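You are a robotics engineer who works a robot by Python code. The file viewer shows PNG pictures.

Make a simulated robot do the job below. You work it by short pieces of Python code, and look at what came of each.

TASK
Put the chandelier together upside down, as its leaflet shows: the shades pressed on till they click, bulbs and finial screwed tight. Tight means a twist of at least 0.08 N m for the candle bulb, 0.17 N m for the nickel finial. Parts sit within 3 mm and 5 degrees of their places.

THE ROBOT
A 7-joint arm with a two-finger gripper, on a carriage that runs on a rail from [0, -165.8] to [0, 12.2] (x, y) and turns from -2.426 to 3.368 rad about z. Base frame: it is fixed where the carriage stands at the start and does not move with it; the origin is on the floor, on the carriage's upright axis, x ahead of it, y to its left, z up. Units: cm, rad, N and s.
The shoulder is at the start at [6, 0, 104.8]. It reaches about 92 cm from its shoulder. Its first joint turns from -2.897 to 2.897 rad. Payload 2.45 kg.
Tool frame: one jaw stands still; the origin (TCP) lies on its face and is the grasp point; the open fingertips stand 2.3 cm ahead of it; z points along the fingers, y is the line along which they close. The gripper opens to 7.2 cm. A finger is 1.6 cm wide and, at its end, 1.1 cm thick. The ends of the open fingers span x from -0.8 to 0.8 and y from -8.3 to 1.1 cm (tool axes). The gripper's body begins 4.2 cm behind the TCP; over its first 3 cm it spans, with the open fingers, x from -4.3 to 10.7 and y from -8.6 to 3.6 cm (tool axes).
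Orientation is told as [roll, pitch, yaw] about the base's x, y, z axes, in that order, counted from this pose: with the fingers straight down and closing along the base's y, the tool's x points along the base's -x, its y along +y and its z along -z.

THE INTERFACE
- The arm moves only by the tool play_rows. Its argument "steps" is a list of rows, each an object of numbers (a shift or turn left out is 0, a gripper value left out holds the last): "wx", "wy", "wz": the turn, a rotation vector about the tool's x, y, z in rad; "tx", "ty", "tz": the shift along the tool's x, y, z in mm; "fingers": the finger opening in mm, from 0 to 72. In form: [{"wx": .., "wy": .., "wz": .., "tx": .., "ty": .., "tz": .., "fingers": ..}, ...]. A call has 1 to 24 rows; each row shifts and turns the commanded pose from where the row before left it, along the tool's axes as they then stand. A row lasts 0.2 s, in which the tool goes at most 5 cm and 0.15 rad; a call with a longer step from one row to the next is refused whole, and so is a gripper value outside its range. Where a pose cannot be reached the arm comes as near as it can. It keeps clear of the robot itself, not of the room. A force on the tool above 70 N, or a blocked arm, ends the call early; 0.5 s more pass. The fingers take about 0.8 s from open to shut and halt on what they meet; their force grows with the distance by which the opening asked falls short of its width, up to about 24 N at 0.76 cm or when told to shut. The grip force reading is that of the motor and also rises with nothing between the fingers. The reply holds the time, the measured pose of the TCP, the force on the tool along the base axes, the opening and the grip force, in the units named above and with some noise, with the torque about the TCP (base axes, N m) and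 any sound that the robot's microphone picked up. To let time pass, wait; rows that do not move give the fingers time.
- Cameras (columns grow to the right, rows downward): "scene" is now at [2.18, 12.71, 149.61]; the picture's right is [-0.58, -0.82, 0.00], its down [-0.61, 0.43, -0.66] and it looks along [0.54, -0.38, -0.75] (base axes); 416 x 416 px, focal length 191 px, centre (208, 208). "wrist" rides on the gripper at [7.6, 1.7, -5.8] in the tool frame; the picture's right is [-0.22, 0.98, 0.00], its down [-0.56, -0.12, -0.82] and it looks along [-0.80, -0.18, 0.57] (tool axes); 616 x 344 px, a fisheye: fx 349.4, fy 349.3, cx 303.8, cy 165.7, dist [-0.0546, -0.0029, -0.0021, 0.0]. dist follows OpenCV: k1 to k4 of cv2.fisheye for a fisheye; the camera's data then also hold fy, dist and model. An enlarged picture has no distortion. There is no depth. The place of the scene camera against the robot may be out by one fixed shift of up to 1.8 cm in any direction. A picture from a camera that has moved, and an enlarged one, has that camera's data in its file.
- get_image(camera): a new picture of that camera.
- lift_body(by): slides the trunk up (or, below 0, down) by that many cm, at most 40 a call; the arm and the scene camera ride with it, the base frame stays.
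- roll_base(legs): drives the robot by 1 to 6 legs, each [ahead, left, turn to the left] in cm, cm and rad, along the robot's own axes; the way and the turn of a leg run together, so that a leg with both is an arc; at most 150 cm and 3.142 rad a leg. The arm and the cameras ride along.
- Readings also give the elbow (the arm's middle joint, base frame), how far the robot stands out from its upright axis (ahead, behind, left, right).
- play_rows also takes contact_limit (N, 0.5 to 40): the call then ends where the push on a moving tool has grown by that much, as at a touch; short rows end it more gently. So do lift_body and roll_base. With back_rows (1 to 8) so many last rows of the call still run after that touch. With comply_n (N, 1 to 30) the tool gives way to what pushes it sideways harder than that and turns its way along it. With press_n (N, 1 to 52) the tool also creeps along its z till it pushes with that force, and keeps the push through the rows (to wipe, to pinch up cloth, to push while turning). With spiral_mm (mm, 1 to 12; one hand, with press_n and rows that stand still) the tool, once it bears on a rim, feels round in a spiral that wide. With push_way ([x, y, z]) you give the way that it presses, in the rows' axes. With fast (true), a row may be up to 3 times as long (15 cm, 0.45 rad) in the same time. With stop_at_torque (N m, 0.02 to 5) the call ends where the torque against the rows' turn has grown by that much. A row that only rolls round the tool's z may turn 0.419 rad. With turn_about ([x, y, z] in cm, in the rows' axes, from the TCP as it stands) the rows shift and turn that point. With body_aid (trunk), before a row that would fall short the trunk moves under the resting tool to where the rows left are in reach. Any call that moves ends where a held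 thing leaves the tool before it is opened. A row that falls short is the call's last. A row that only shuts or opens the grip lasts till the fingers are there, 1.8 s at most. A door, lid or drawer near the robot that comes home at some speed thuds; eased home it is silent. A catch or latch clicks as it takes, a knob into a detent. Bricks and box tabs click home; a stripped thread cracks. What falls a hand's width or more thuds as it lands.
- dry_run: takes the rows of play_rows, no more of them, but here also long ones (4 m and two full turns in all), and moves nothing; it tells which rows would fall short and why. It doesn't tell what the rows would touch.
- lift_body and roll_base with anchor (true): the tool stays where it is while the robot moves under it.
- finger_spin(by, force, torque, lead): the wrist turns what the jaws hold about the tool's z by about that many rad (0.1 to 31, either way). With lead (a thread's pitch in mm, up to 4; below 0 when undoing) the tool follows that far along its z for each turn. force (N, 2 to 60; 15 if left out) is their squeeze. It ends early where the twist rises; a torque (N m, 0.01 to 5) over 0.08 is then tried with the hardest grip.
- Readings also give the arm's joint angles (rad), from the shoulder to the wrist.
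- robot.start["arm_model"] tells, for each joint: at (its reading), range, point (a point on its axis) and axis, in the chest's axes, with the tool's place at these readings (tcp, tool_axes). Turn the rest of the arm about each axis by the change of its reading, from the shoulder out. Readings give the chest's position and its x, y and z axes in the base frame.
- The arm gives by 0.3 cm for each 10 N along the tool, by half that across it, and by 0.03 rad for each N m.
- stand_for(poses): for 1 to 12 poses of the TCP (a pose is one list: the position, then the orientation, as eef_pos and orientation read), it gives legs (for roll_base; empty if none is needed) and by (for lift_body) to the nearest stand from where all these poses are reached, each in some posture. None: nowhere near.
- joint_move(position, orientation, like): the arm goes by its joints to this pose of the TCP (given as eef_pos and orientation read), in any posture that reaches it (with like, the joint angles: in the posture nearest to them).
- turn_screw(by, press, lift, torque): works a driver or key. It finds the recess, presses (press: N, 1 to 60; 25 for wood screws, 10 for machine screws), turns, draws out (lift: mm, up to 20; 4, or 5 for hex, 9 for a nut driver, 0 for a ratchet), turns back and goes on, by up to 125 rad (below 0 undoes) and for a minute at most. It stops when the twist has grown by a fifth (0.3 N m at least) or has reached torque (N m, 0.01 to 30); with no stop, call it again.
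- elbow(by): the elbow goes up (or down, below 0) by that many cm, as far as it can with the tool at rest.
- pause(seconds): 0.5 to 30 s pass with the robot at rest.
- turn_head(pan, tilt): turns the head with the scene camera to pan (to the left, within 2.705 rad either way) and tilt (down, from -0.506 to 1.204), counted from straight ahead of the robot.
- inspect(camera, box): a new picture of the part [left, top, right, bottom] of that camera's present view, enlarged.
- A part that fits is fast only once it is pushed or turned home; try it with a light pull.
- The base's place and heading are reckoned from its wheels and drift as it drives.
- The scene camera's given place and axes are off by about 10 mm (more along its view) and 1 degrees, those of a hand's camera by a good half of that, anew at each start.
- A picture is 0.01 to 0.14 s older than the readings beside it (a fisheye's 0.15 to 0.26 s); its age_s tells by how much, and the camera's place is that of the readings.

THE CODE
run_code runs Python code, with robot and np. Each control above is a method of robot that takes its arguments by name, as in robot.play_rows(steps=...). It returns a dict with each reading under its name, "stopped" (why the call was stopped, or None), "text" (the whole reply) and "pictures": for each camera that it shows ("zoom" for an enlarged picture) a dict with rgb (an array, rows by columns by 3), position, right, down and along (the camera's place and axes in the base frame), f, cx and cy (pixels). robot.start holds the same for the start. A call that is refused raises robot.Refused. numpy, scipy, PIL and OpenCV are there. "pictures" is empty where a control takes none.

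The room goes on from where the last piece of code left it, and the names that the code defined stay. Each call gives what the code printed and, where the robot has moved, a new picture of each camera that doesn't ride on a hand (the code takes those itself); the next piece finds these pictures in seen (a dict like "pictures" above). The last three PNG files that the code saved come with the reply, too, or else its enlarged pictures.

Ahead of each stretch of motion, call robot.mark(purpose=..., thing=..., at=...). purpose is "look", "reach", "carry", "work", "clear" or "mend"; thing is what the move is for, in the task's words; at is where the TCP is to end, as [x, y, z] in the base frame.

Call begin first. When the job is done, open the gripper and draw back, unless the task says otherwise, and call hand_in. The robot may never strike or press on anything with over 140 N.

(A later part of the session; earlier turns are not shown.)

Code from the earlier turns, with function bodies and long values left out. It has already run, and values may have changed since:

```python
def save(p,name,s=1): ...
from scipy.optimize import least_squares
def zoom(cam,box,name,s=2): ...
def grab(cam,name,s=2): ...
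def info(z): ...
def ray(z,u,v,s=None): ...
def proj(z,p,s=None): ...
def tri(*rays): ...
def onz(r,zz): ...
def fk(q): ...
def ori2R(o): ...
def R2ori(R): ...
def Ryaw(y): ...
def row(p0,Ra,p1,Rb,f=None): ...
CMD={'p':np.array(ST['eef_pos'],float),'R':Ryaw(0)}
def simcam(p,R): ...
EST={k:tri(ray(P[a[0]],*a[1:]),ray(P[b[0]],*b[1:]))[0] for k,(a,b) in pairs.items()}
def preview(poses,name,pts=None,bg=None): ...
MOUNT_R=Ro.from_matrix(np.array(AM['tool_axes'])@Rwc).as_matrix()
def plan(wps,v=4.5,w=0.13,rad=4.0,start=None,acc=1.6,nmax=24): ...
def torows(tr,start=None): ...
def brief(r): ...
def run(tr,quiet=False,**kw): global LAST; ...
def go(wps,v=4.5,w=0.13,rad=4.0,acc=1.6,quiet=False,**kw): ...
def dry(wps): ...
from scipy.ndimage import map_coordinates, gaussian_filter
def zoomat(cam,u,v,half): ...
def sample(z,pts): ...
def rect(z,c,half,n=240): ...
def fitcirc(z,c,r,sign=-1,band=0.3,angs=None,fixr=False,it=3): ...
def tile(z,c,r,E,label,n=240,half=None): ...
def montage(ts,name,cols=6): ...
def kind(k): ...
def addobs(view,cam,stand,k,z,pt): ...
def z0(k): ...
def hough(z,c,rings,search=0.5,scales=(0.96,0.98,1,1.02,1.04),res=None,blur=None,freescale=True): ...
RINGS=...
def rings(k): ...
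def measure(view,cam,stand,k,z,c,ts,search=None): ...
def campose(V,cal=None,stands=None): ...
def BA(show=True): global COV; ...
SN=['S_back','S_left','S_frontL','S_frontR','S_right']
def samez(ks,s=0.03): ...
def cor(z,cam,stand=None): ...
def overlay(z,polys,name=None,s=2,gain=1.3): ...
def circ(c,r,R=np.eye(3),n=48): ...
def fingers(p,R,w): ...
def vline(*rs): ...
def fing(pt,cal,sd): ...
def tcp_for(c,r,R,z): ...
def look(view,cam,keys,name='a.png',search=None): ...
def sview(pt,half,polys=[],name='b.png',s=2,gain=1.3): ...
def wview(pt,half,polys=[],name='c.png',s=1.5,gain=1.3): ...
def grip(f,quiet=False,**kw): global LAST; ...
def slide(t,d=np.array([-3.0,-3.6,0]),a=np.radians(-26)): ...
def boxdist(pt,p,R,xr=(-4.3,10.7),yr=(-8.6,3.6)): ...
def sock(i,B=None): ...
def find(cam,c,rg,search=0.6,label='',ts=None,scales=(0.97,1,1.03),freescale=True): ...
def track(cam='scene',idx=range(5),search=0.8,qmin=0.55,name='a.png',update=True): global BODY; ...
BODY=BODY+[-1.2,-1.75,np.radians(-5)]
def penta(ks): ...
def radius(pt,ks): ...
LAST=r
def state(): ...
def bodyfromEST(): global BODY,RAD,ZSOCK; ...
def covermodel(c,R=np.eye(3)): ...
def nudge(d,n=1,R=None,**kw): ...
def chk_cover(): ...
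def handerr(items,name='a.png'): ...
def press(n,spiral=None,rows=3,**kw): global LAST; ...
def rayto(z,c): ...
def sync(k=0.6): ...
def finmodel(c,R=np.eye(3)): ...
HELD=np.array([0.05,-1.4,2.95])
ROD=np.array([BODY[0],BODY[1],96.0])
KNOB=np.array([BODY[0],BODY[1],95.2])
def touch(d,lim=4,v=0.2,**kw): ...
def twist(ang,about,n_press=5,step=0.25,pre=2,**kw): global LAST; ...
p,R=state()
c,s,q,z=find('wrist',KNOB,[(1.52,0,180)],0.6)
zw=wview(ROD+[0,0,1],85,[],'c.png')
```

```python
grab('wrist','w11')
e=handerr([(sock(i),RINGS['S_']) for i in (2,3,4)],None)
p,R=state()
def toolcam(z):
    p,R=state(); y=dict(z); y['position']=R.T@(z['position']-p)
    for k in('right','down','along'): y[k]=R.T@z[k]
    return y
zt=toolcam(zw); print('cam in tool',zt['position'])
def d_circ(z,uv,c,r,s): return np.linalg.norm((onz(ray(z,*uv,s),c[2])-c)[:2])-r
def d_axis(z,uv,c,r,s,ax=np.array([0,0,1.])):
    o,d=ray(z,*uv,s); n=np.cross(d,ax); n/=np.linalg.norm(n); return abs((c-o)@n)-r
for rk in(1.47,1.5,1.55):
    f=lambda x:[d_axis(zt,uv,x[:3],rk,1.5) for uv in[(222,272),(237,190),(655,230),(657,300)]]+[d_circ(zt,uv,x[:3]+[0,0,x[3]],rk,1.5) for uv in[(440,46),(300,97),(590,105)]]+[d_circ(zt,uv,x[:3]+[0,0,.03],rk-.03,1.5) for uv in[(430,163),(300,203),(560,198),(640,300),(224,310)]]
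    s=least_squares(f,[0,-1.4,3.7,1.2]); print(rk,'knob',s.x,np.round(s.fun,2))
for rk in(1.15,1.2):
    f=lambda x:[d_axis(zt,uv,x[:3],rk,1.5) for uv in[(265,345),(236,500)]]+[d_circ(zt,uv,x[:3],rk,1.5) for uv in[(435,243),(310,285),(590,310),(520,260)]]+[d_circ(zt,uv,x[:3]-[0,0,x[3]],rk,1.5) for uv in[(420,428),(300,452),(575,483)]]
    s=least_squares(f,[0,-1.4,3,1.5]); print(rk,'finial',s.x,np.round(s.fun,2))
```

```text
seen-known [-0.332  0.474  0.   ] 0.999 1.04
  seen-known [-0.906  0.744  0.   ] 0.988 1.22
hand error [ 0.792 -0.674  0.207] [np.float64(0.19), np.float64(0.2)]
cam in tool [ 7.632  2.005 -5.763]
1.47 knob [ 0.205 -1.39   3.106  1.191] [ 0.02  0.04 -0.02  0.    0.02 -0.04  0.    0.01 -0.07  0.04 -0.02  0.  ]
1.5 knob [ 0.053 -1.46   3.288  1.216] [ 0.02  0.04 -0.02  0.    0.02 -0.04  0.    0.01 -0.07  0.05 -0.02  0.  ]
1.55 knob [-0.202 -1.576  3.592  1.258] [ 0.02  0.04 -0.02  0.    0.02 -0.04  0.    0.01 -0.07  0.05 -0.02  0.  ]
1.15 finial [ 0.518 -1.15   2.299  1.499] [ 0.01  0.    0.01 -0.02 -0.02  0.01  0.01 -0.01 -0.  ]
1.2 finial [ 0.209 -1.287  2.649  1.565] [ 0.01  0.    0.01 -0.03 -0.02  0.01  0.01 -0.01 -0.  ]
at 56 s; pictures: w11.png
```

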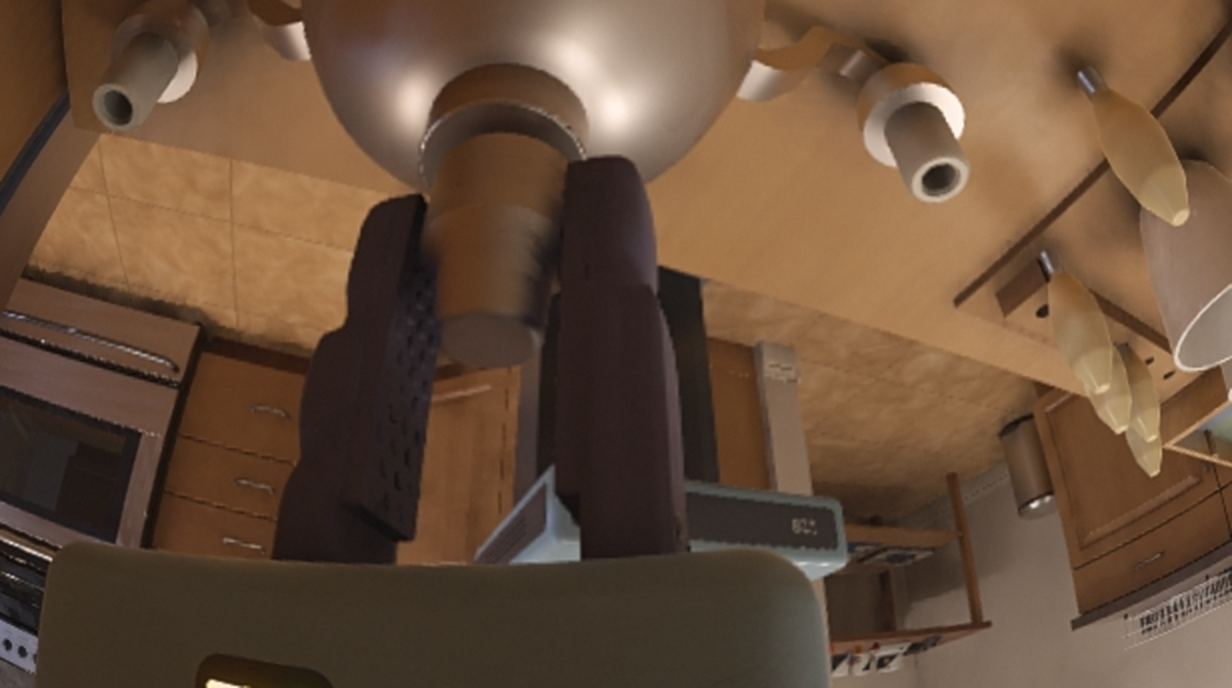

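```python
r=robot.play_rows(steps=[{'tx':-3.3/8,'ty':-2.7/8}]*8+[{'tx':0.}]*3,press_n=4); LAST=r; brief(r); CMD['p'],CMD['R']=state()
def finview():
    z=toolcam(cor(zoomat('wrist',250,95,85),'wrist')); ts=[]
    overlay(z,[circ([0.085,-1.342,2.79],1.22),circ([0.085,-1.342,2.79-1.59],1.22),circ([-0.202,-1.576,3.592],1.55),circ([-0.202,-1.576,4.85],1.55)],'c.png',1.5,1.6); return z
zt=finview()
```

```text
stopped: None | time_s=58.4 ft_force=[0.0, -0.6, -0.3] ft_torque=[-0.03, 0.01, 0.04] grip_width=2.38 finger_force=23.3 joint angles=[-0.716, 0.991, -0.367, 0.963, -0.096, 1.466, 2.52] elbow=[33.9, -23.78, 124.06] | trunk [-53.2, 5.8] base [0.07, -46.25, 0.005]
    mean force : [0.72, 0.02, 2.74]
    joints allow a turn about the tool's z of : [1.571, -5.934]
   tcp [ 62.635 -10.038  98.793] ori [-0.003  0.002 -2.547] | cmd [ 63.064 -10.085  98.811] [-0.007  0.003 -2.549]
at 58 s; pictures: scene, c.png
```

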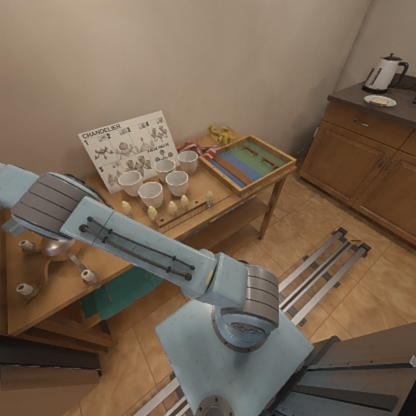

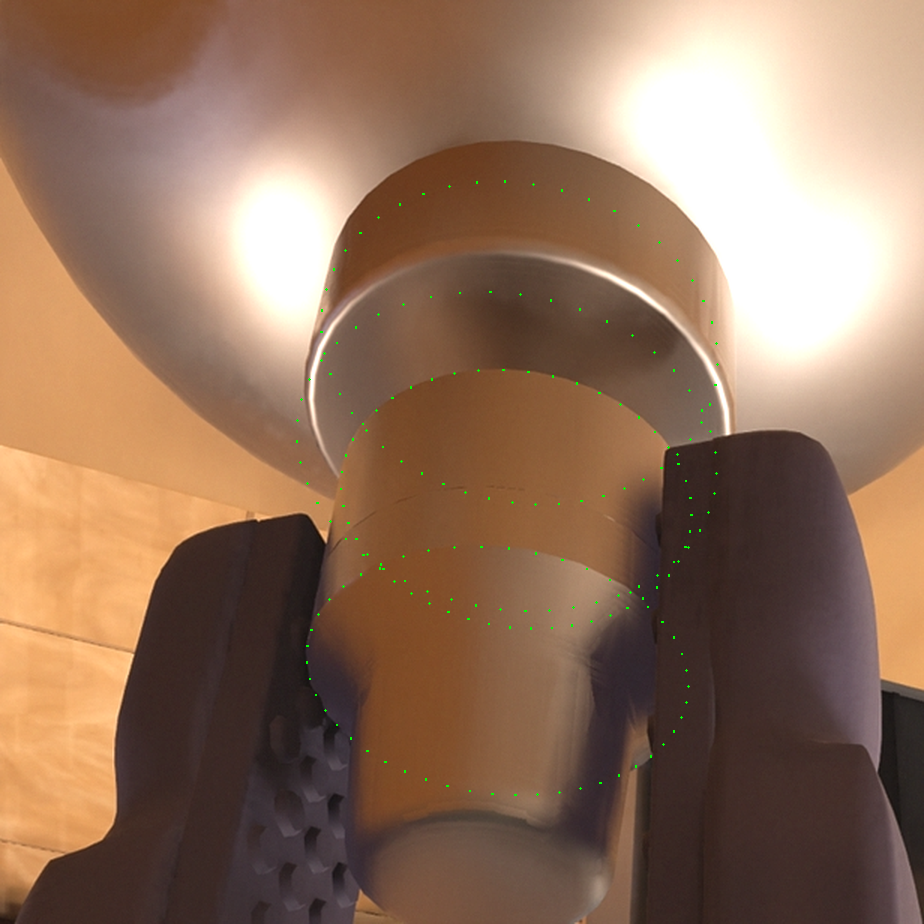

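```python
def fitrev(z,c0,edges,sil,band=(14,8,4),ax=np.array([0,0,1.]),free_axis=False,mask=None):
    """fit place of a body of revolution. edges: (dz,r,a0,a1) arcs, angle 0 toward the camera; sil: (dz0,r0,dz1,r1,side)"""
    I=gaussian_filter(np.log(z['rgb'].astype(float)+12),(1,1,0))
    def pts(x):
        c=x[:3]; a=ax+(np.r_[x[3:5],0] if free_axis else 0); a=a/np.linalg.norm(a)
        v=z['position']-c; h=v@a; e1=v-h*a; D=np.linalg.norm(e1); e1/=D; e2=np.cross(a,e1); Pn=[];T=[]
        for dz,r,a0,a1 in edges:
            for t in np.radians(np.linspace(a0,a1,max(3,int((a1-a0)/5)))):
                Pn.append(c+a*dz+r*(np.cos(t)*e1+np.sin(t)*e2)); T.append(-np.sin(t)*e1+np.cos(t)*e2)
        for z0_,r0,z1_,r1,side in sil:
            k=(r1-r0)/(z1_-z0_); ct=np.clip((r0+k*(h-z0_))/D,-1,1); e=ct*e1+side*np.sqrt(1-ct*ct)*e2
            for t in np.linspace(0,1,12): Pn.append(c+a*(z0_+t*(z1_-z0_))+(r0+t*(r1-r0))*e); T.append(a+k*e)
        return np.array(Pn),np.array(T)
    x=np.r_[c0,0,0] if free_axis else np.array(c0,float)
    for b in band:
        Pn,T=pts(x); U=proj(z,Pn,1); t=proj(z,Pn+T*.01,1)-U; t/=np.linalg.norm(t,axis=1)[:,None]; N=t[:,::-1]*[1,-1]
        ss=np.arange(-b,b+.01,.25); Q=U[:,None]+ss[None,:,None]*N[:,None]
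        V=np.stack([map_coordinates(I[...,k],[Q[...,1]-.5,Q[...,0]-.5],order=1,mode='nearest') for k in range(3)],-1)
        G=np.linalg.norm(np.gradient(gaussian_filter(V,(0,2,0),mode='nearest'),axis=1),axis=2); j=G.argmax(1); E=Q[np.arange(len(U)),j]
        ok=(j>0)&(j<len(ss)-1)&(U>2).all(1)&(U<np.array(I.shape[1::-1])-2).all(1)&(G.max(1)>0.002)
        f=lambda y:ok*((proj(z,pts(y)[0],1)-E)*N).sum(1)
        s=least_squares(f,x,loss='cauchy',f_scale=b/4); x=s.x
    return x,pts(x)[0],(np.abs(f(x))[ok]<1.5).sum()/len(ok)
def fitknob(z,c0): return fitrev(z,c0,[(1.26,1.55,-70,70),(0.03,1.52,-100,100)],[(0.1,1.55,1.1,1.55,1),(0.1,1.55,1.1,1.55,-1)])
x,Pn,q=fitknob(toolcam(zw),[-0.2,-1.576,3.59]); print('before',x,q)
x,Pn,q=fitknob(zt,[0.15,-1.33,3.59]); print('now',x,q); overlay(zt,[Pn],'c.png',1.5,1.6)
e=handerr([(sock(i),RINGS['S_']) for i in (2,4)],None)
```

```text
before [-0.021 -1.406  3.251] 0.4673913043478261
now [-0.011 -1.457  3.747] 0.6521739130434783
  seen-known [-0.539  0.173  0.   ] 0.987 1.08
  seen-known [-0.713  0.586  0.   ] 0.994 1.21
hand error [ 0.801 -0.353  0.241] [np.float64(0.03), np.float64(0.04)]
at 58 s; pictures: c.png
```

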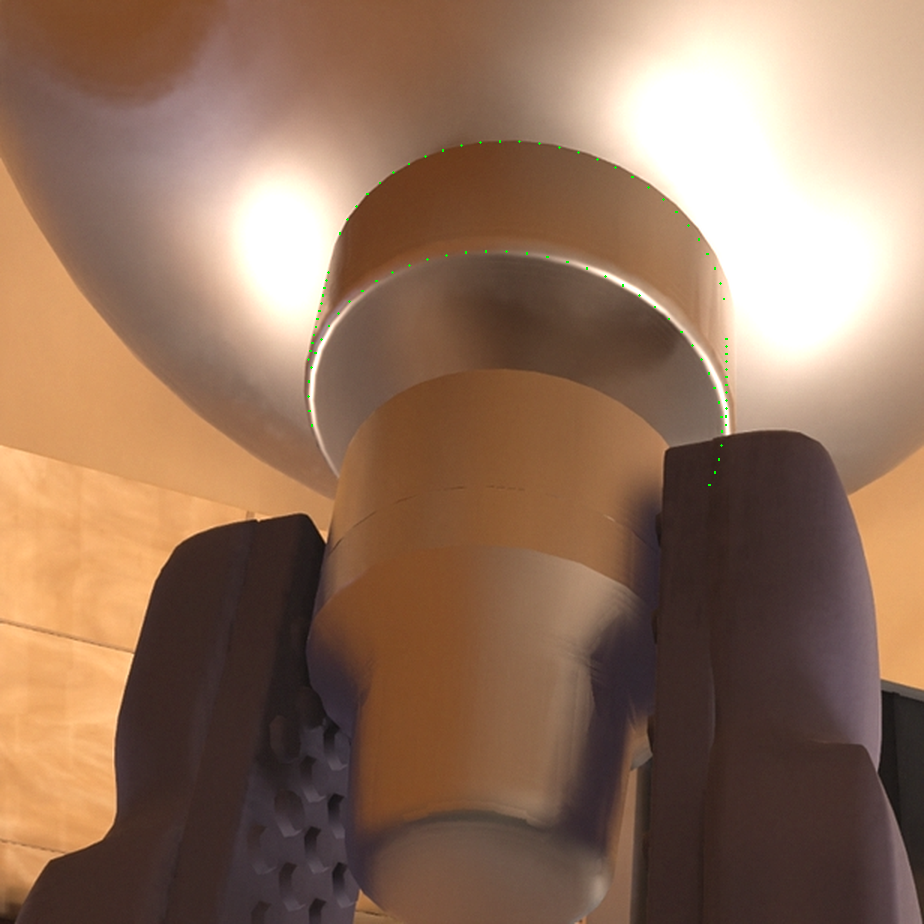

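```python
for i,k in enumerate(SN): EST[k]=sock(i)
look('w12','wrist',['S_frontL','S_right','bulbA'],None)
r=press(6,3); CMD['p'],CMD['R']=state()
zt=finview()
```

```text
w12 S_frontL shift [-0.541  0.175]
w12 S_right shift [-0.71   0.578]
w12 bulbA shift [-0.425  0.297]
stopped: stopped in row 3: it sank and bears again, or is held from two sides; the commanded pose is now the measured one | time_s=62.7 ft_force=[-1.0, -2.8, 3.0] ft_torque=[0.04, 0.09, 0.07] grip_width=2.38 finger_force=23.5 joint angles=[-0.717, 0.997, -0.37, 0.963, -0.089, 1.461, 2.529] elbow=[34.04, -23.68, 123.93] | trunk [-53.2, 5.8] base [0.07, -46.25, 0.005]
    mean force : [-1.28, 0.38, 4.96]
    joints allow a turn about the tool's z of : [1.571, -5.934]
    the tool went since the first touch : [0.03, 0.02, 0.0]
    stopped in row 3 : it sank and bears again, or is held from two sides; the commanded pose is now the measured one
   tcp [ 62.623 -10.052  98.492] ori [-0.004  0.001 -2.556] | cmd [ 62.635 -10.038  98.793] [-0.003  0.002 -2.547]
at 63 s; pictures: scene, c.png
```

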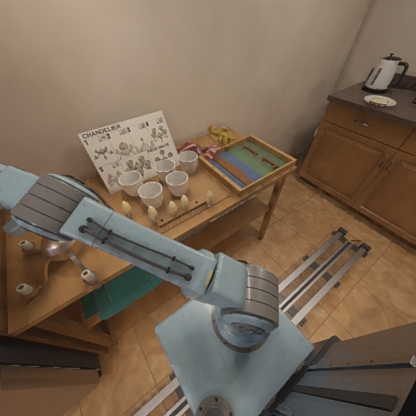

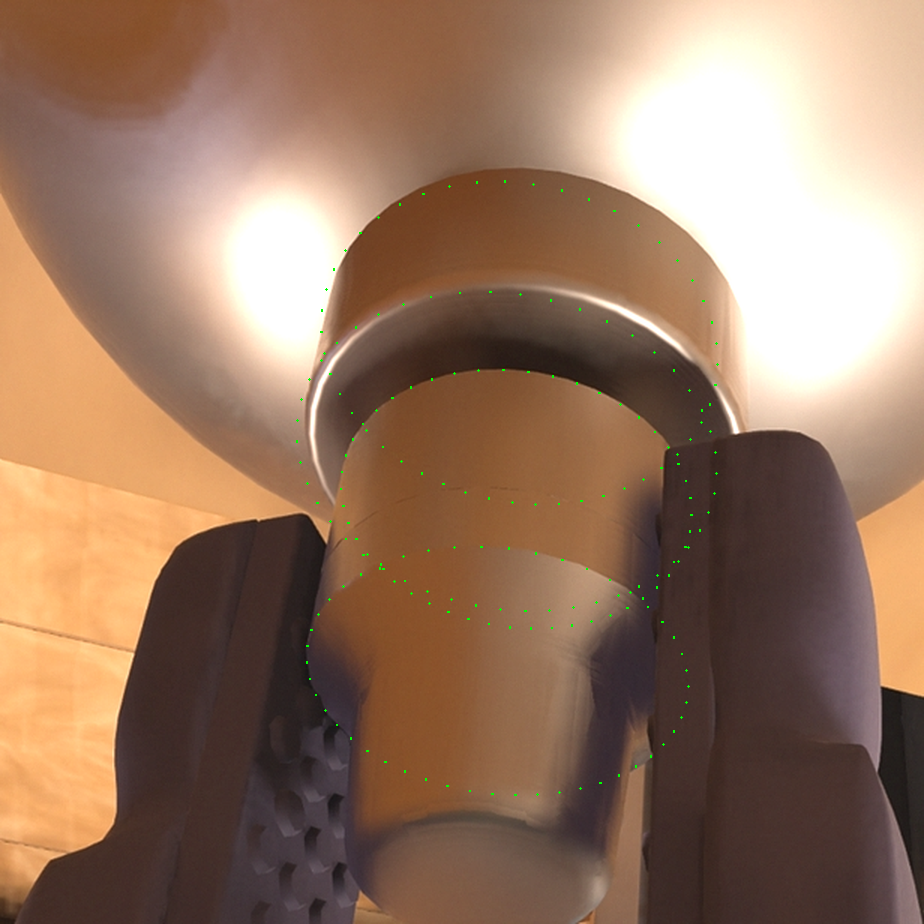

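```python
r=twist(0.9,[0.25,-1.2,2.9],5,step=0.148,stop_at_torque=0.25)
zt=finview()
```

```text
stopped: None | time_s=64.9 ft_force=[0.2, -4.2, 3.3] ft_torque=[0.01, 0.04, 0.03] grip_width=2.38 finger_force=23.5 joint angles=[-0.979, 1.164, -1.1, 1.026, 0.461, 1.707, 3.028] elbow=[30.11, -16.46, 119.52] | trunk [-53.2, 5.8] base [0.07, -46.26, 0.005]
    joints allow a turn about the tool's z of : [0.698, -6.283]
   tcp [ 61.612 -10.126  98.394] ori [-0.004 -0.008  2.832] | cmd [ 62.623 -10.052  98.492] [-0.004  0.001 -2.556]
at 65 s; pictures: scene, c.png
```

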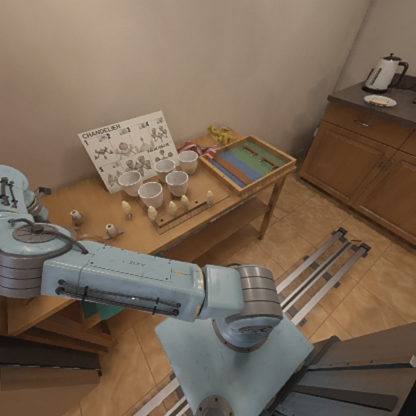

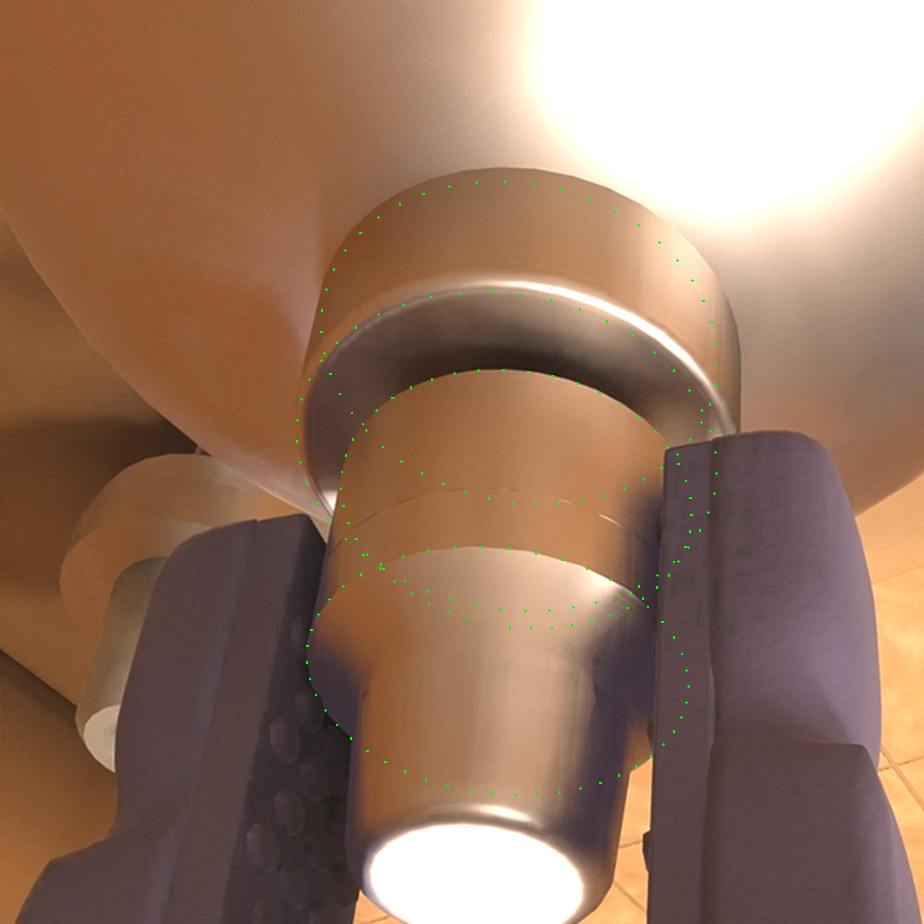

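```python
p,R=state(); y0=R2ori(R)[2]-2*np.pi; y1=0.6
a0=p+R@np.array([0.085,-1.342,0]); a1=np.array([62.27,-9.15,98.35])
tr=[]; ss=np.cumsum([0,.3,.7]+[1]*9+[.7,.3]); ss=ss/ss[-1]
for s in ss:
    Rk=Ryaw(y0+(y1-y0)*s); off=np.array([0.085-0.2*s,-1.342-(0.7 if s<.85 else 0.7-0.4*(s-.85)/.15),0])
    tr.append((a0+(a1-a0)*s-Rk@off,Rk,None))
tr+=[tr[-1]]*2
print(robot.dry_run(steps=torows(tr))['text'])
grip(38,True)
r=run(tr,fast=True)
zt=finview(); e=handerr([(sock(i),RINGS['S_']) for i in (0,1,4)],None)
```

```text
every row is in reach
stopped: None | time_s=69.2 ft_force=[0.0, 1.1, 0.6] ft_torque=[-0.03, 0.02, 0.0] grip_width=3.78 finger_force=0.2 joint angles=[-0.693, 0.99, -0.206, 0.948, -0.239, 1.449, -0.499] elbow=[34.27, -23.78, 124.13] | trunk [-53.2, 5.8] base [0.07, -46.25, 0.005]
    mean force : [-0.16, -0.3, -0.21]
    joints allow a turn about the tool's z of : [4.712, -2.793]
   tcp [61.471 -7.61  98.469] ori [-0.006  0.     0.599] | cmd [61.248 -7.86  98.35 ] [0.  0.  0.6]
  seen-known [0.006 0.075 0.   ] 1.008 0.99
  seen-known [0.073 0.14  0.   ] 1.009 1.16
hand error [ 0.011 -0.085 -0.043] [np.float64(0.02), np.float64(0.03)]
at 69 s; pictures: scene, c.png
```

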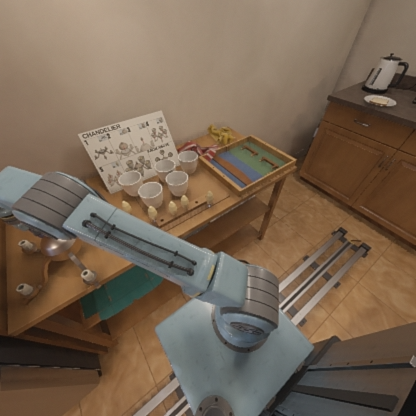

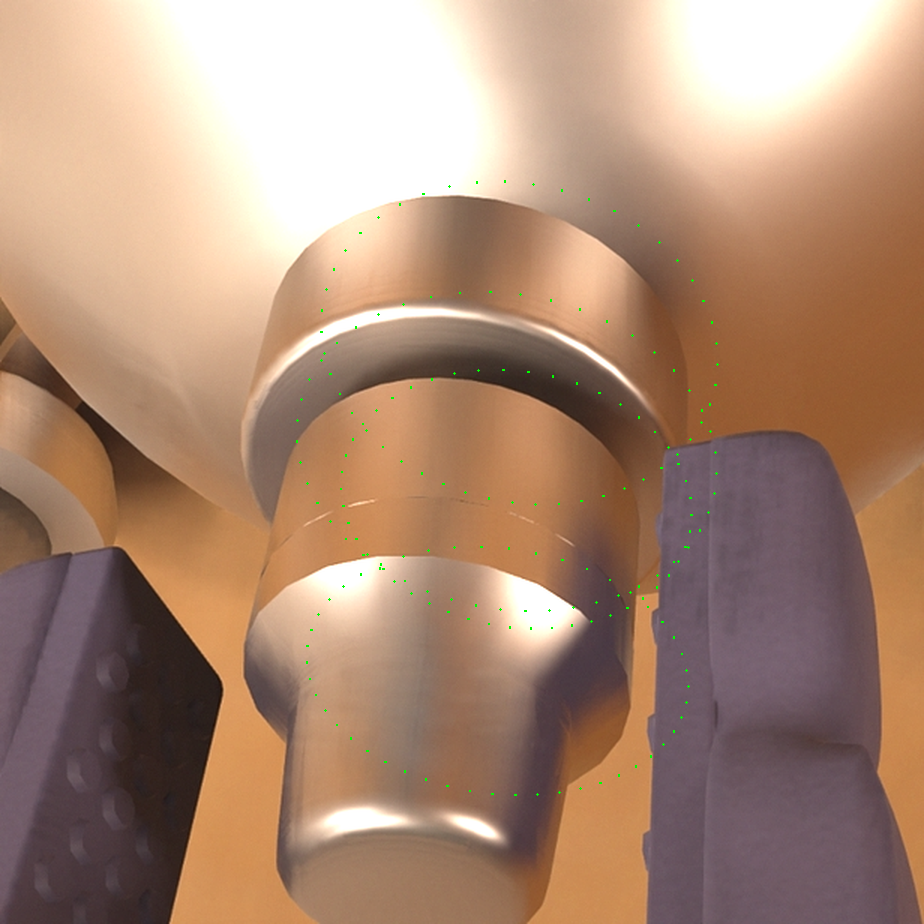

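```python
look('w13','wrist',['S_back','S_left'],None)
def fitfin(z,c0,both=True): return fitrev(z,c0,[(0,1.22,-65,65),(-1.59,1.22,-65,65)],[(-1.5,1.22,-.1,1.22,1),(-1.5,1.22,-.1,1.22,-1)])
x,Pn,q=fitfin(zt,[0.085,-1.78,2.79]); print(x,q); overlay(zt,[Pn],'a.png',1,1.5)
d=np.array([x[0]+0.1,x[1]+1.36,0.1]); print(d)
if np.abs(d).max()<0.6:
    R=CMD['R']; r=run([(CMD['p']+R@d,R,None),(CMD['p']+R@d,R,0.)])
    r=robot.finger_spin(by=9.5,force=15,torque=0.25,lead=1.2); LAST=r; brief(r); CMD['p'],CMD['R']=state()
    zt=finview()
```

```text
w13 S_back shift [0.001 0.079]
w13 S_left shift [0.071 0.139]
[ 0.199 -1.698  2.68 ] 0.9605263157894737
[ 0.299 -0.338  0.1  ]
stopped: None | time_s=70.0 ft_force=[-1.1, -1.5, -0.7] ft_torque=[0.0, 0.04, -0.05] grip_width=2.36 finger_force=24.1 joint angles=[-0.688, 0.979, -0.206, 0.974, -0.232, 1.428, -0.497] elbow=[33.92, -24.21, 124.36] | trunk [-53.2, 5.8] base [0.07, -46.26, 0.005]
    joints allow a turn about the tool's z of : [4.712, -2.793]
   tcp [61.397 -8.142 98.069] ori [-0.005  0.001  0.596] | cmd [61.192 -8.308 98.25 ] [0.  0.  0.6]
stopped: the force on the tool changed by as much as was asked; the commanded pose is now the measured one | time_s=97.5 ft_force=[-0.1, 0.6, 1.1] ft_torque=[0.01, 0.01, 0.01] grip_width=7.18 finger_force=0.1 joint angles=[-0.82, 1.016, -0.614, 0.92, 0.054, 1.592, 0.483] elbow=[32.11, -20.95, 123.65] | trunk [-53.2, 5.8] base [0.07, -46.26, 0.005]
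    fingers rolled : 4.363
    strokes : 2
   tcp [ 62.178  -8.891 101.251] ori [ 0.002 -0.001 -0.625] | cmd [61.192 -8.308 98.25 ] [0.  0.  0.6]
at 98 s; pictures: scene, a.png, c.png
```

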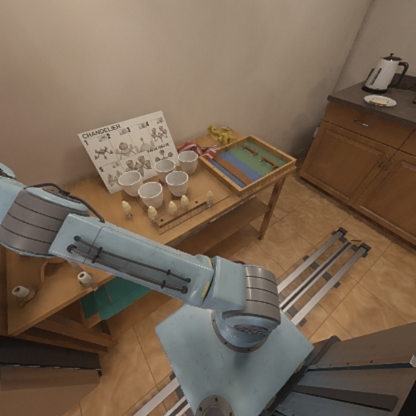

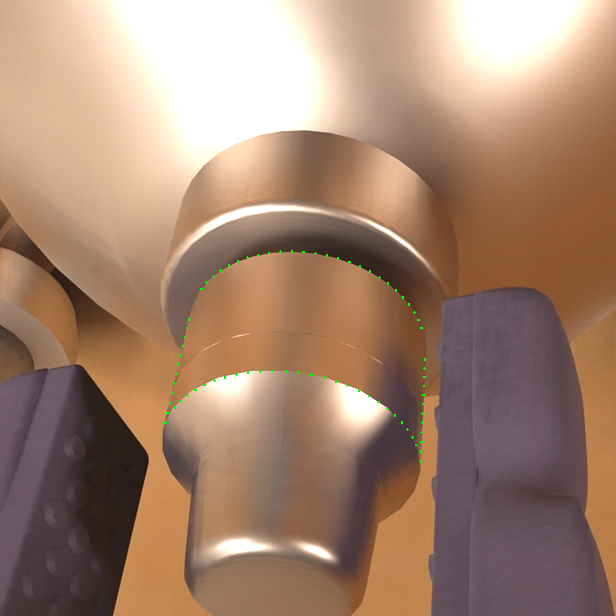

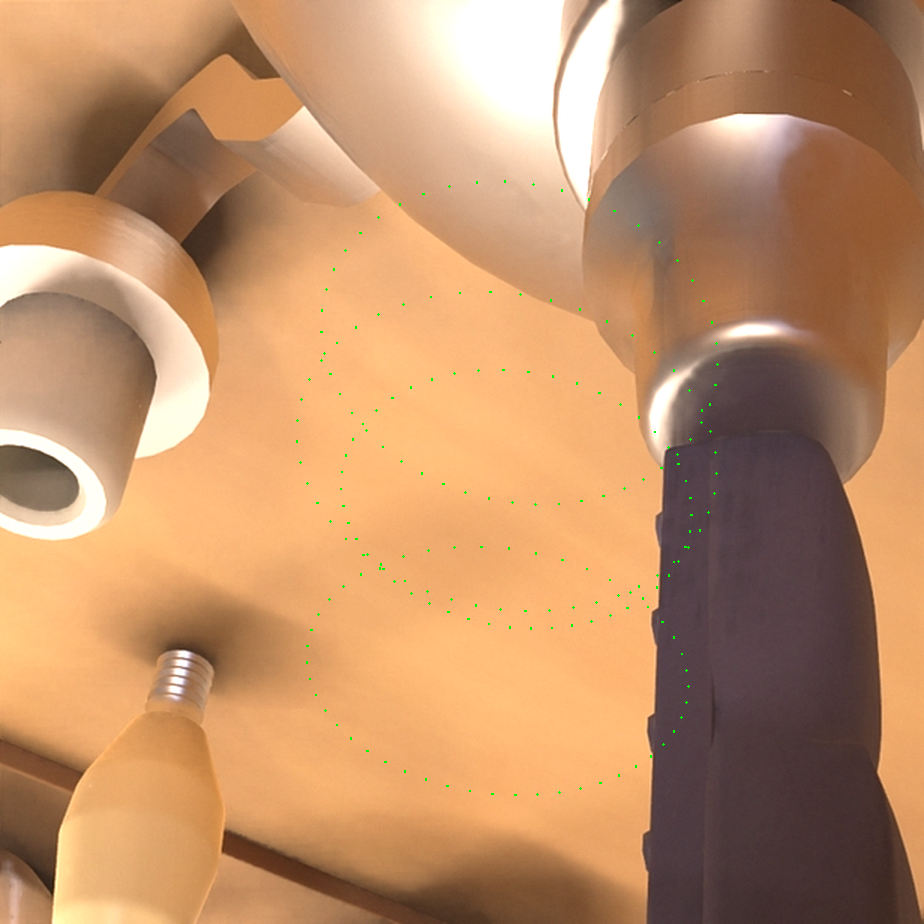

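```python
print(LAST['text']); grab('wrist','w14')
g=track(search=2.5,update=False); print(g, [sock(i) for i in g])
g=track('wrist',idx=(0,1,4),search=2.5,update=False,name=None); print(g, [sock(i) for i in g])
sview([55,-20,85],75,[[sock(i)] for i in range(5)],'b.png',2.5)
```

```text
time_s: 97.5
eef_pos: [62.1, -9.06, 101.06]
orientation: [0.003, -0.003, -0.624]
ft_force: [-0.1, 0.6, 1.1]
ft_torque: [0.01, 0.01, 0.01]
grip_width: 7.18
finger_force: 0.1
joint angles: [-0.82, 1.016, -0.614, 0.92, 0.054, 1.592, 0.483]
elbow: [32.11, -20.95, 123.65]
trunk travel left (down, up): [-53.2, 5.8]
robot x, y, heading: [0.07, -46.26, 0.005]
stands out: [67.1, 22.8, 79.5, 140.6]
chest position: [0.02, -46.34, 104.74]
chest axes: [[1.0, 0.0015, 0.0], [-0.0015, 1.0, 0.0], [0.0, 0.0, 1.0]]
head pan, tilt: [-0.613, 0.85]
stopped: the force on the tool changed by as much as was asked; the commanded pose is now the measured one
fingers rolled: 4.363
strokes: 2
scene body [62.39  -8.129] -22.440865391372334 change [-0.105  1.127] 0.024783398140014925 used [2, 3] res [ 0.    0.01 -0.   -0.01]
{2: array([53.738,  5.938, 86.73 ]), 3: array([ 46.333, -11.992,  86.73 ])} [array([53.854,  4.826, 86.73 ]), array([ 46.432, -13.123,  86.73 ])]
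wrist body [61.955 -8.052] -22.46332639890147 change [-0.54   1.205] 0.0023223906108815993 used [0, 4] res [ 0.04  0.03 -0.04 -0.03]
{0: array([ 77.18, -14.39,  86.73]), 4: array([ 60.713, -24.499,  86.73 ])} [array([ 77.764, -15.57 ,  86.73 ]), array([ 61.209, -25.729,  86.73 ])]
at 98 s; pictures: w14.png, a.png, b.png
```

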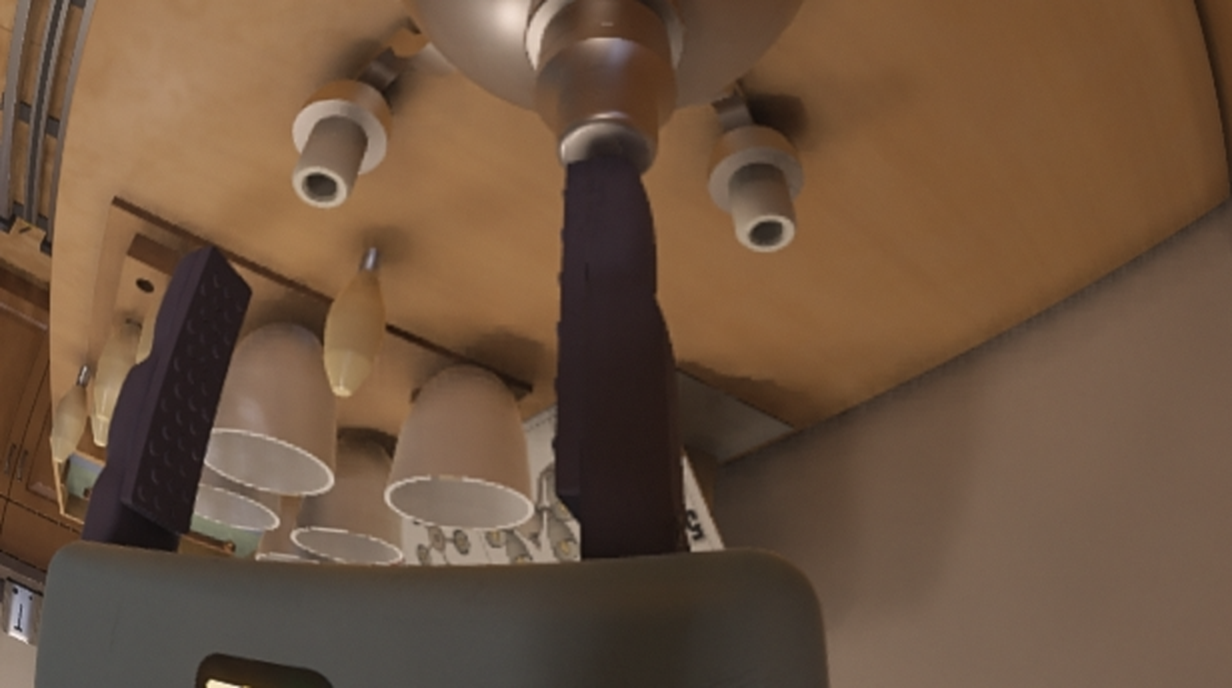

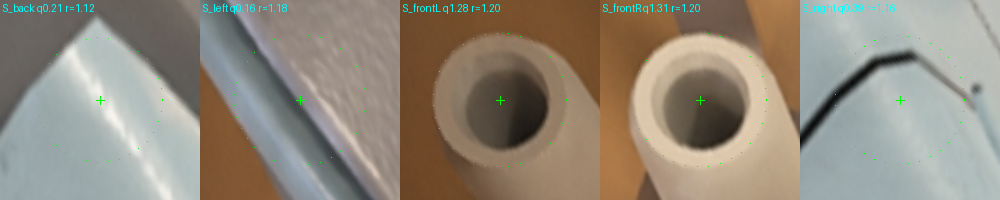

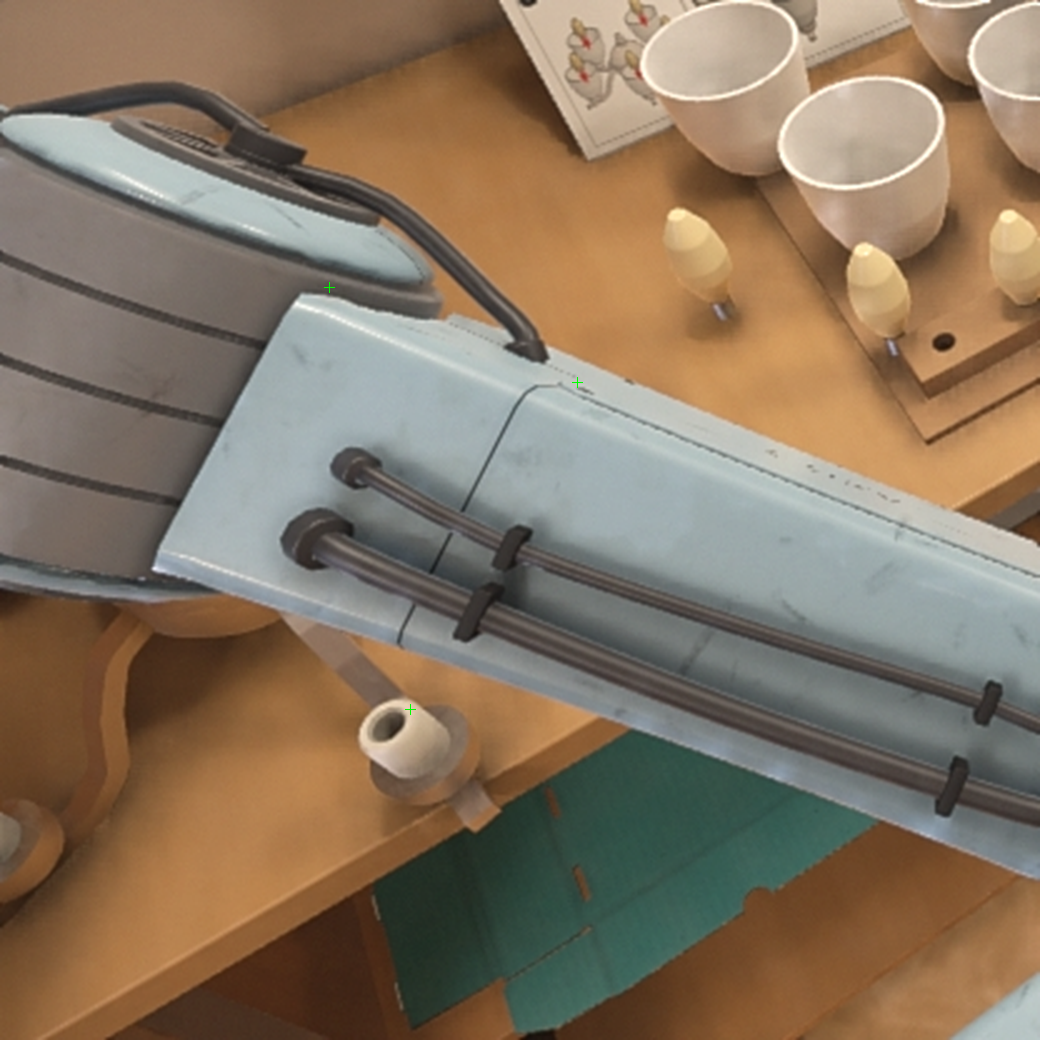

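```python
track(idx=(2,3),search=2.0,name=None)
DELTA=np.array([0.22,0.22,0]); KOFF=np.array([0.33,-0.24,0.08])
state1=state; cor1=cor; row1=row
def state():
    p,R=state1(); return p+R@DELTA+KOFF,R
def cor(z,cam,stand=None):
    y=cor1(z,cam,stand)
    if cam=='wrist':
        R=np.stack([y['right'],y['down'],y['along']],1)@MOUNT_R.T; y['position']=y['position']+R@DELTA+KOFF
    return y
def row(p0,Ra,p1,Rb,f=None): return row1(np.array(p0,float)-Ra@DELTA,Ra,np.array(p1,float)-Rb@DELTA,Rb,f)
def go(wps,v=4.5,w=0.13,rad=4.0,acc=1.6,quiet=False,settle=1,**kw):
    tr=plan(wps,v,w,rad,acc=acc); return run(tr+[tr[-1]]*settle,quiet=quiet,**kw)
CMD['p'],CMD['R']=state(); CMD['f']=72.
ROD=np.array([BODY[0],BODY[1],96.0]); print(CMD['R'].T@(ROD-CMD['p']))
def around(c,yaw,r,z,x=0.):
    R=Ryaw(yaw); p=np.array([c[0],c[1],z])+R@np.array([-x,r,0]); return p,R
wp=[(CMD['p']+[0,0,0.5],CMD['R'],72),(*around(ROD,-0.2,2.0,101.6),50),(*around(ROD,0.5,1.95,100.3),36),(*around(ROD,1.2,1.85,98.3,-0.1),36)]
if dry(wp):
    robot.mark(purpose='mend',thing='nickel finial: grip it anew',at=wp[-1][0].tolist())
    r=go(wp,v=1.2,w=0.14,rad=0.4,acc=0.8)
zt=finview(); x,Pn,q=fitfin(zt,[-0.1,-1.85,2.79]); print(x,q); overlay(zt,[Pn],'c.png',1.5,1.5)
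```

```text
scene body [62.39  -8.129] -22.44023589713453 change [-0.105  1.127] 0.02541289237781858 used [2, 3] res [ 0.    0.01 -0.   -0.01]
[0.465 0.513 5.332]
every row is in reach
stopped: None | time_s=101.0 ft_force=[-0.1, -0.7, 0.0] ft_torque=[-0.01, 0.0, -0.01] grip_width=3.6 finger_force=0.1 joint angles=[-0.686, 0.967, -0.157, 0.995, -0.265, 1.412, -1.056] elbow=[34.03, -24.37, 124.78] | trunk [-53.2, 5.8] base [0.07, -46.26, 0.005]
    joints allow a turn about the tool's z of : [5.236, -2.269]
   tcp [60.489 -7.536 98.247] ori [0.    0.002 1.198] | cmd [60.63  -7.552 98.3  ] [0.  0.  1.2]
[ 0.003 -1.802  2.63 ] 0.881578947368421
at 101 s; pictures: scene, c.png
```

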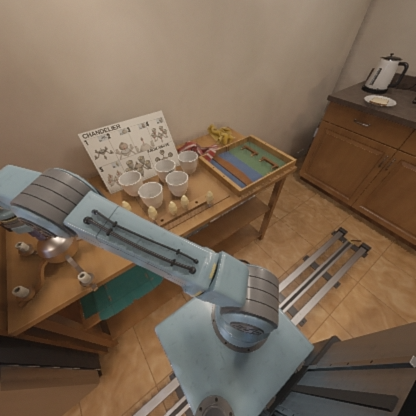

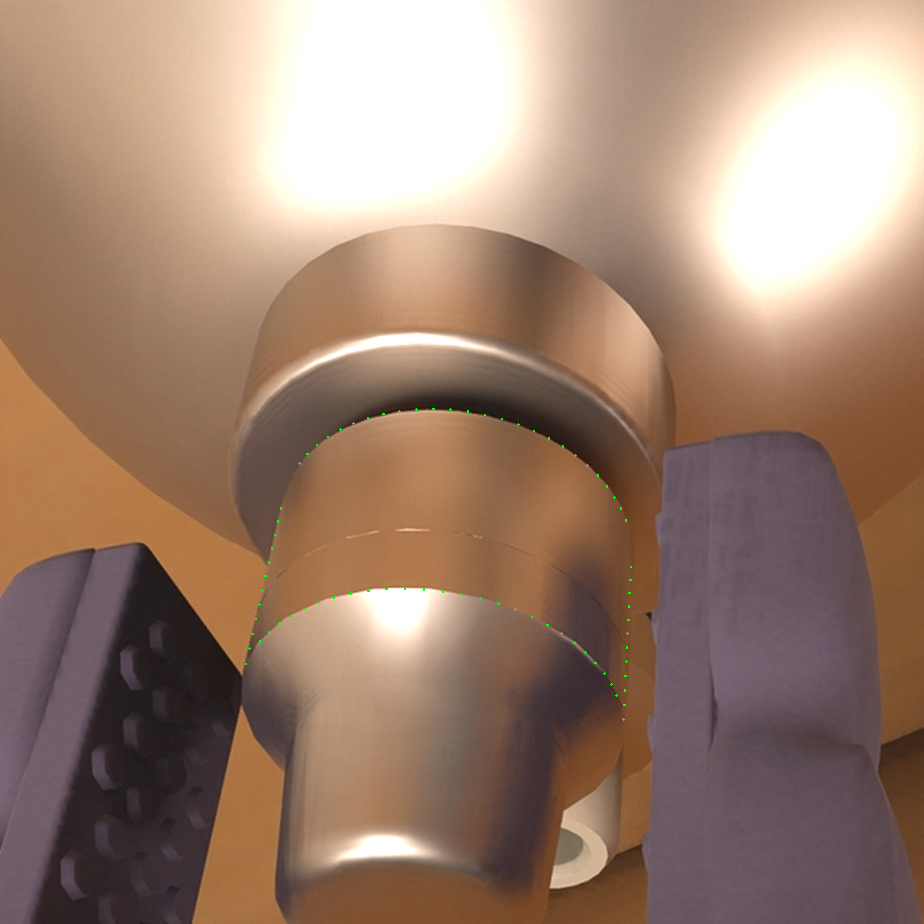

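```python
robot.mark(purpose='work',thing='nickel finial: screw it tight',at=[63.5,-7.8,98.1])
AXIS=CMD['p']+CMD['R']@np.array([x[0],x[1],0]); H=np.array([-0.1,-1.34,0])
def axtorque(r,h):
    R=state()[1]; rr=R@(np.array(h)+DELTA)/100; F=np.array(r['ft_force']); return r['ft_torque'][2]-(rr[0]*F[1]-rr[1]*F[0])
def close_on(axis,h,f):
    R=CMD['R']; p=axis-R@h
    return run([(p,R,None),(p,R,float(f))],quiet=True)
def stroke(axis,h,ang,lead,tq,step=0.148,**kw):
    y0=R2ori(CMD['R'])[2]; n=int(np.ceil(ang/step)); tr=[]
    for i in range(1,n+1):
        R=Ryaw(y0-ang*i/n); tr.append((axis-[0,0,lead*ang*i/n/(2*np.pi)]-R@h,R,None))
    r=run(tr,quiet=True,stop_at_torque=tq,**kw)
    p,R=state(); done=y0-R2ori(R)[2]
    if r['stopped']: CMD['R']=Ryaw(R2ori(R)[2]); CMD['p']=axis-[0,0,lead*done/(2*np.pi)]-CMD['R']@h
    print('stroke %.2f'%done,r['stopped'],'F',r['ft_force'],'T',r['ft_torque'],'axis twist %.3f'%axtorque(r,h),'w',r['grip_width'],r['finger_force'],'axis err',p+R@h-axis,[ (k,r[k]) for k in r if 'sound' in k or 'heard' in k or 'torque' in k and k!='ft_torque'])
    return r,axis-[0,0,lead*done/(2*np.pi)]
r=close_on(AXIS,H,0); brief(r)
r,AXIS=stroke(AXIS,H,2.5,0.12,0.22); print(r['text'])
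zt=finview(); x,Pn,q=fitfin(zt,[-0.1,-1.34,2.65]); print(x,q); overlay(zt,[Pn],'c.png',1.5,1.5); track(idx=(2,3),name=None)
```

```text
stopped: None | time_s=101.8 ft_force=[2.4, -0.5, 0.2] ft_torque=[-0.01, 0.0, 0.03] grip_width=2.41 finger_force=23.9 joint angles=[-0.679, 0.972, -0.157, 0.981, -0.269, 1.419, -1.065] elbow=[34.01, -24.29, 124.55] | trunk [-53.2, 5.8] base [0.07, -46.26, 0.005]
    joints allow a turn about the tool's z of : [5.236, -2.269]
   tcp [60.823 -7.921 98.191] ori [-0.002  0.002  1.198] | cmd [61.023 -7.815 98.3  ] [0.  0.  1.2]
stroke 2.50 None F [3.7, 4.4, 0.1] T [0.03, -0.09, 0.01] axis twist 0.052 w 2.41 23.5 axis err [-0.12   0.037 -0.119] []
time_s: 105.8
eef_pos: [63.1, -7.59, 98.07]
orientation: [0.004, -0.001, -1.3]
ft_force: [3.7, 4.4, 0.1]
ft_torque: [0.03, -0.09, 0.01]
grip_width: 2.41
finger_force: 23.5
joint angles: [-0.86, 1.127, -0.787, 0.852, 0.218, 1.637, 1.098]
elbow: [32.72, -19.14, 119.95]
joints allow a turn about the tool's z of: [2.793, -4.538]
trunk travel left (down, up): [-53.2, 5.8]
robot x, y, heading: [0.07, -46.26, 0.005]
stands out: [68.2, 22.8, 79.4, 140.6]
chest position: [0.06, -46.3, 104.78]
chest axes: [[1.0, 0.0014, -0.0004], [-0.0014, 1.0, -0.0004], [0.0004, 0.0004, 1.0]]
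head pan, tilt: [-0.613, 0.85]
[-0.137 -1.357  2.609] 0.7894736842105263
too few {2: array([53.653,  5.739, 86.73 ])}
at 106 s; pictures: scene, c.png
```

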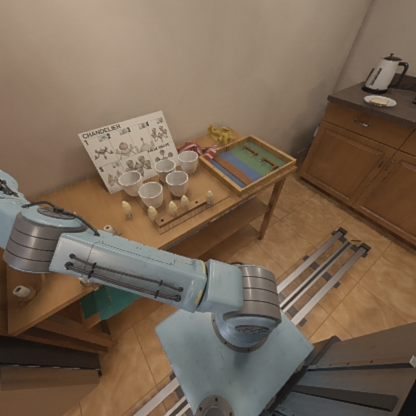

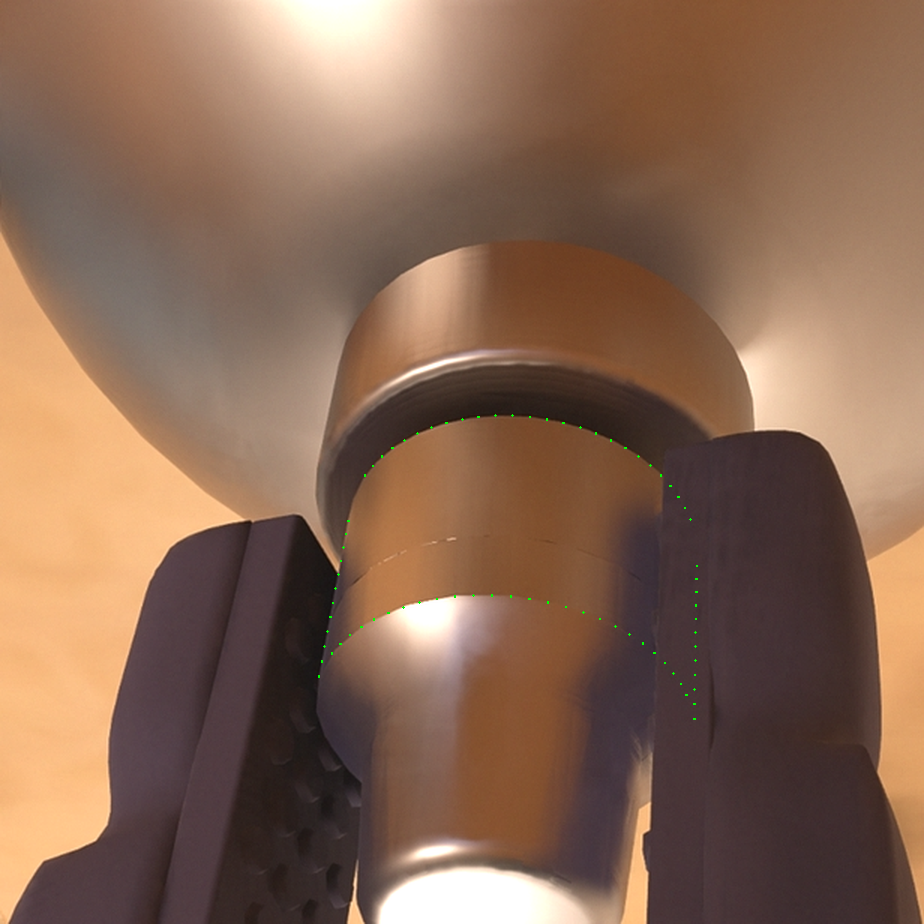

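```python
def windback(axis,h,y1,f,gap=0.45,step=0.4):
    grip(f,True)
    y0=R2ori(CMD['R'])[2]; a0=CMD['p']+CMD['R']@h
    n=max(1,int(np.ceil((y1-y0)/step))-1); ss=np.cumsum([0.15,.6]+[1]*n+[.4]); ss=ss/ss[-1]; tr=[]
    for s in ss:
        R=Ryaw(y0+(y1-y0)*s); tr.append((a0+(axis-a0)*s-R@(h-[0,gap,0]),R,None))
    return run(tr+[tr[-1]],quiet=True,fast=True)
def stroke(axis,h,ang,lead,tq,step=0.148,drift=np.zeros(3),**kw):
    y0=R2ori(CMD['R'])[2]; n=int(np.ceil(ang/step)); tr=[]
    ax=lambda a:axis+drift*a-[0,0,lead*a/(2*np.pi)]
    for i in range(1,n+1):
        R=Ryaw(y0-ang*i/n); tr.append((ax(ang*i/n)-R@h,R,None))
    r=run(tr,quiet=True,stop_at_torque=tq,**kw)
    p,R=state(); done=y0-R2ori(R)[2]
    if r['stopped']: CMD['R']=Ryaw(R2ori(R)[2]); CMD['p']=ax(done)-CMD['R']@h
    std={'stopped','text','pictures','eef_pos','orientation','trunk travel left (down, up)','robot x, y, heading','stands out','chest position','chest axes','head pan, tilt','time_s','ft_force','ft_torque','grip_width','finger_force','joint angles','elbow',"joints allow a turn about the tool's z of"}
    print('stroke %.2f'%done,r['stopped'],'F',r['ft_force'],'T',r['ft_torque'],'axis twist %.3f'%axtorque(r,h),'w',r['grip_width'],r['finger_force'],'axis err',p+R@h-ax(done),'t',r['time_s'],[(k,r[k]) for k in r if k not in std and not k.startswith('stopped')])
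    return r,axis-[0,0,lead*done/(2*np.pi)]
AXIS=AXIS+[-0.09,-0.2,0]; DRIFT=np.array([0.12,0.22,0])/2.5
for it in range(3):
    r=windback(AXIS,H,1.5,33)
    zt=finview(); x,Pn,q=fitfin(zt,[-0.1,-1.79,2.62]); print('fin',x,q,r['joint angles']); overlay(zt,[Pn],'a.png',1.5,1.5)
    if q<0.6 or np.abs(x-[-0.1,-1.79,2.62]).max()>0.4: break
    AXIS=CMD['p']+CMD['R']@np.array([x[0],x[1],x[2]-2.65])
    r=close_on(AXIS,H,0)
    r,AXIS=stroke(AXIS,H,2.6,0.14,0.22,drift=DRIFT)
    zt=finview()
    if r['stopped']: break
```

```text
fin [-0.022 -1.793  2.692] 0.868421052631579 [-0.667, 0.948, -0.124, 1.03, -0.288, 1.382, -1.342]
stroke 2.60 None F [3.3, 4.9, -0.2] T [-0.03, -0.04, -0.02] axis twist 0.018 w 2.33 24.3 axis err [-0.131  0.101  0.03 ] t 114.0 []
fin [-0.099 -1.932  2.61 ] 0.8289473684210527 [-0.663, 0.946, -0.113, 1.038, -0.297, 1.374, -1.326]
stroke 2.60 None F [-0.4, 4.3, -1.0] T [0.02, -0.01, -0.01] axis twist 0.037 w 2.4 23.6 axis err [-0.252  0.041  0.171] t 122.5 []
fin [-0.173 -1.72   2.652] 0.8157894736842105 [-0.654, 0.944, -0.098, 1.038, -0.305, 1.372, -1.326]
stroke 2.61 None F [0.9, 4.3, 0.7] T [0.05, 0.14, -0.03] axis twist 0.012 w 2.42 23.9 axis err [-0.344 -0.091  0.093] t 130.8 []
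at 131 s; pictures: scene, a.png, c.png
```

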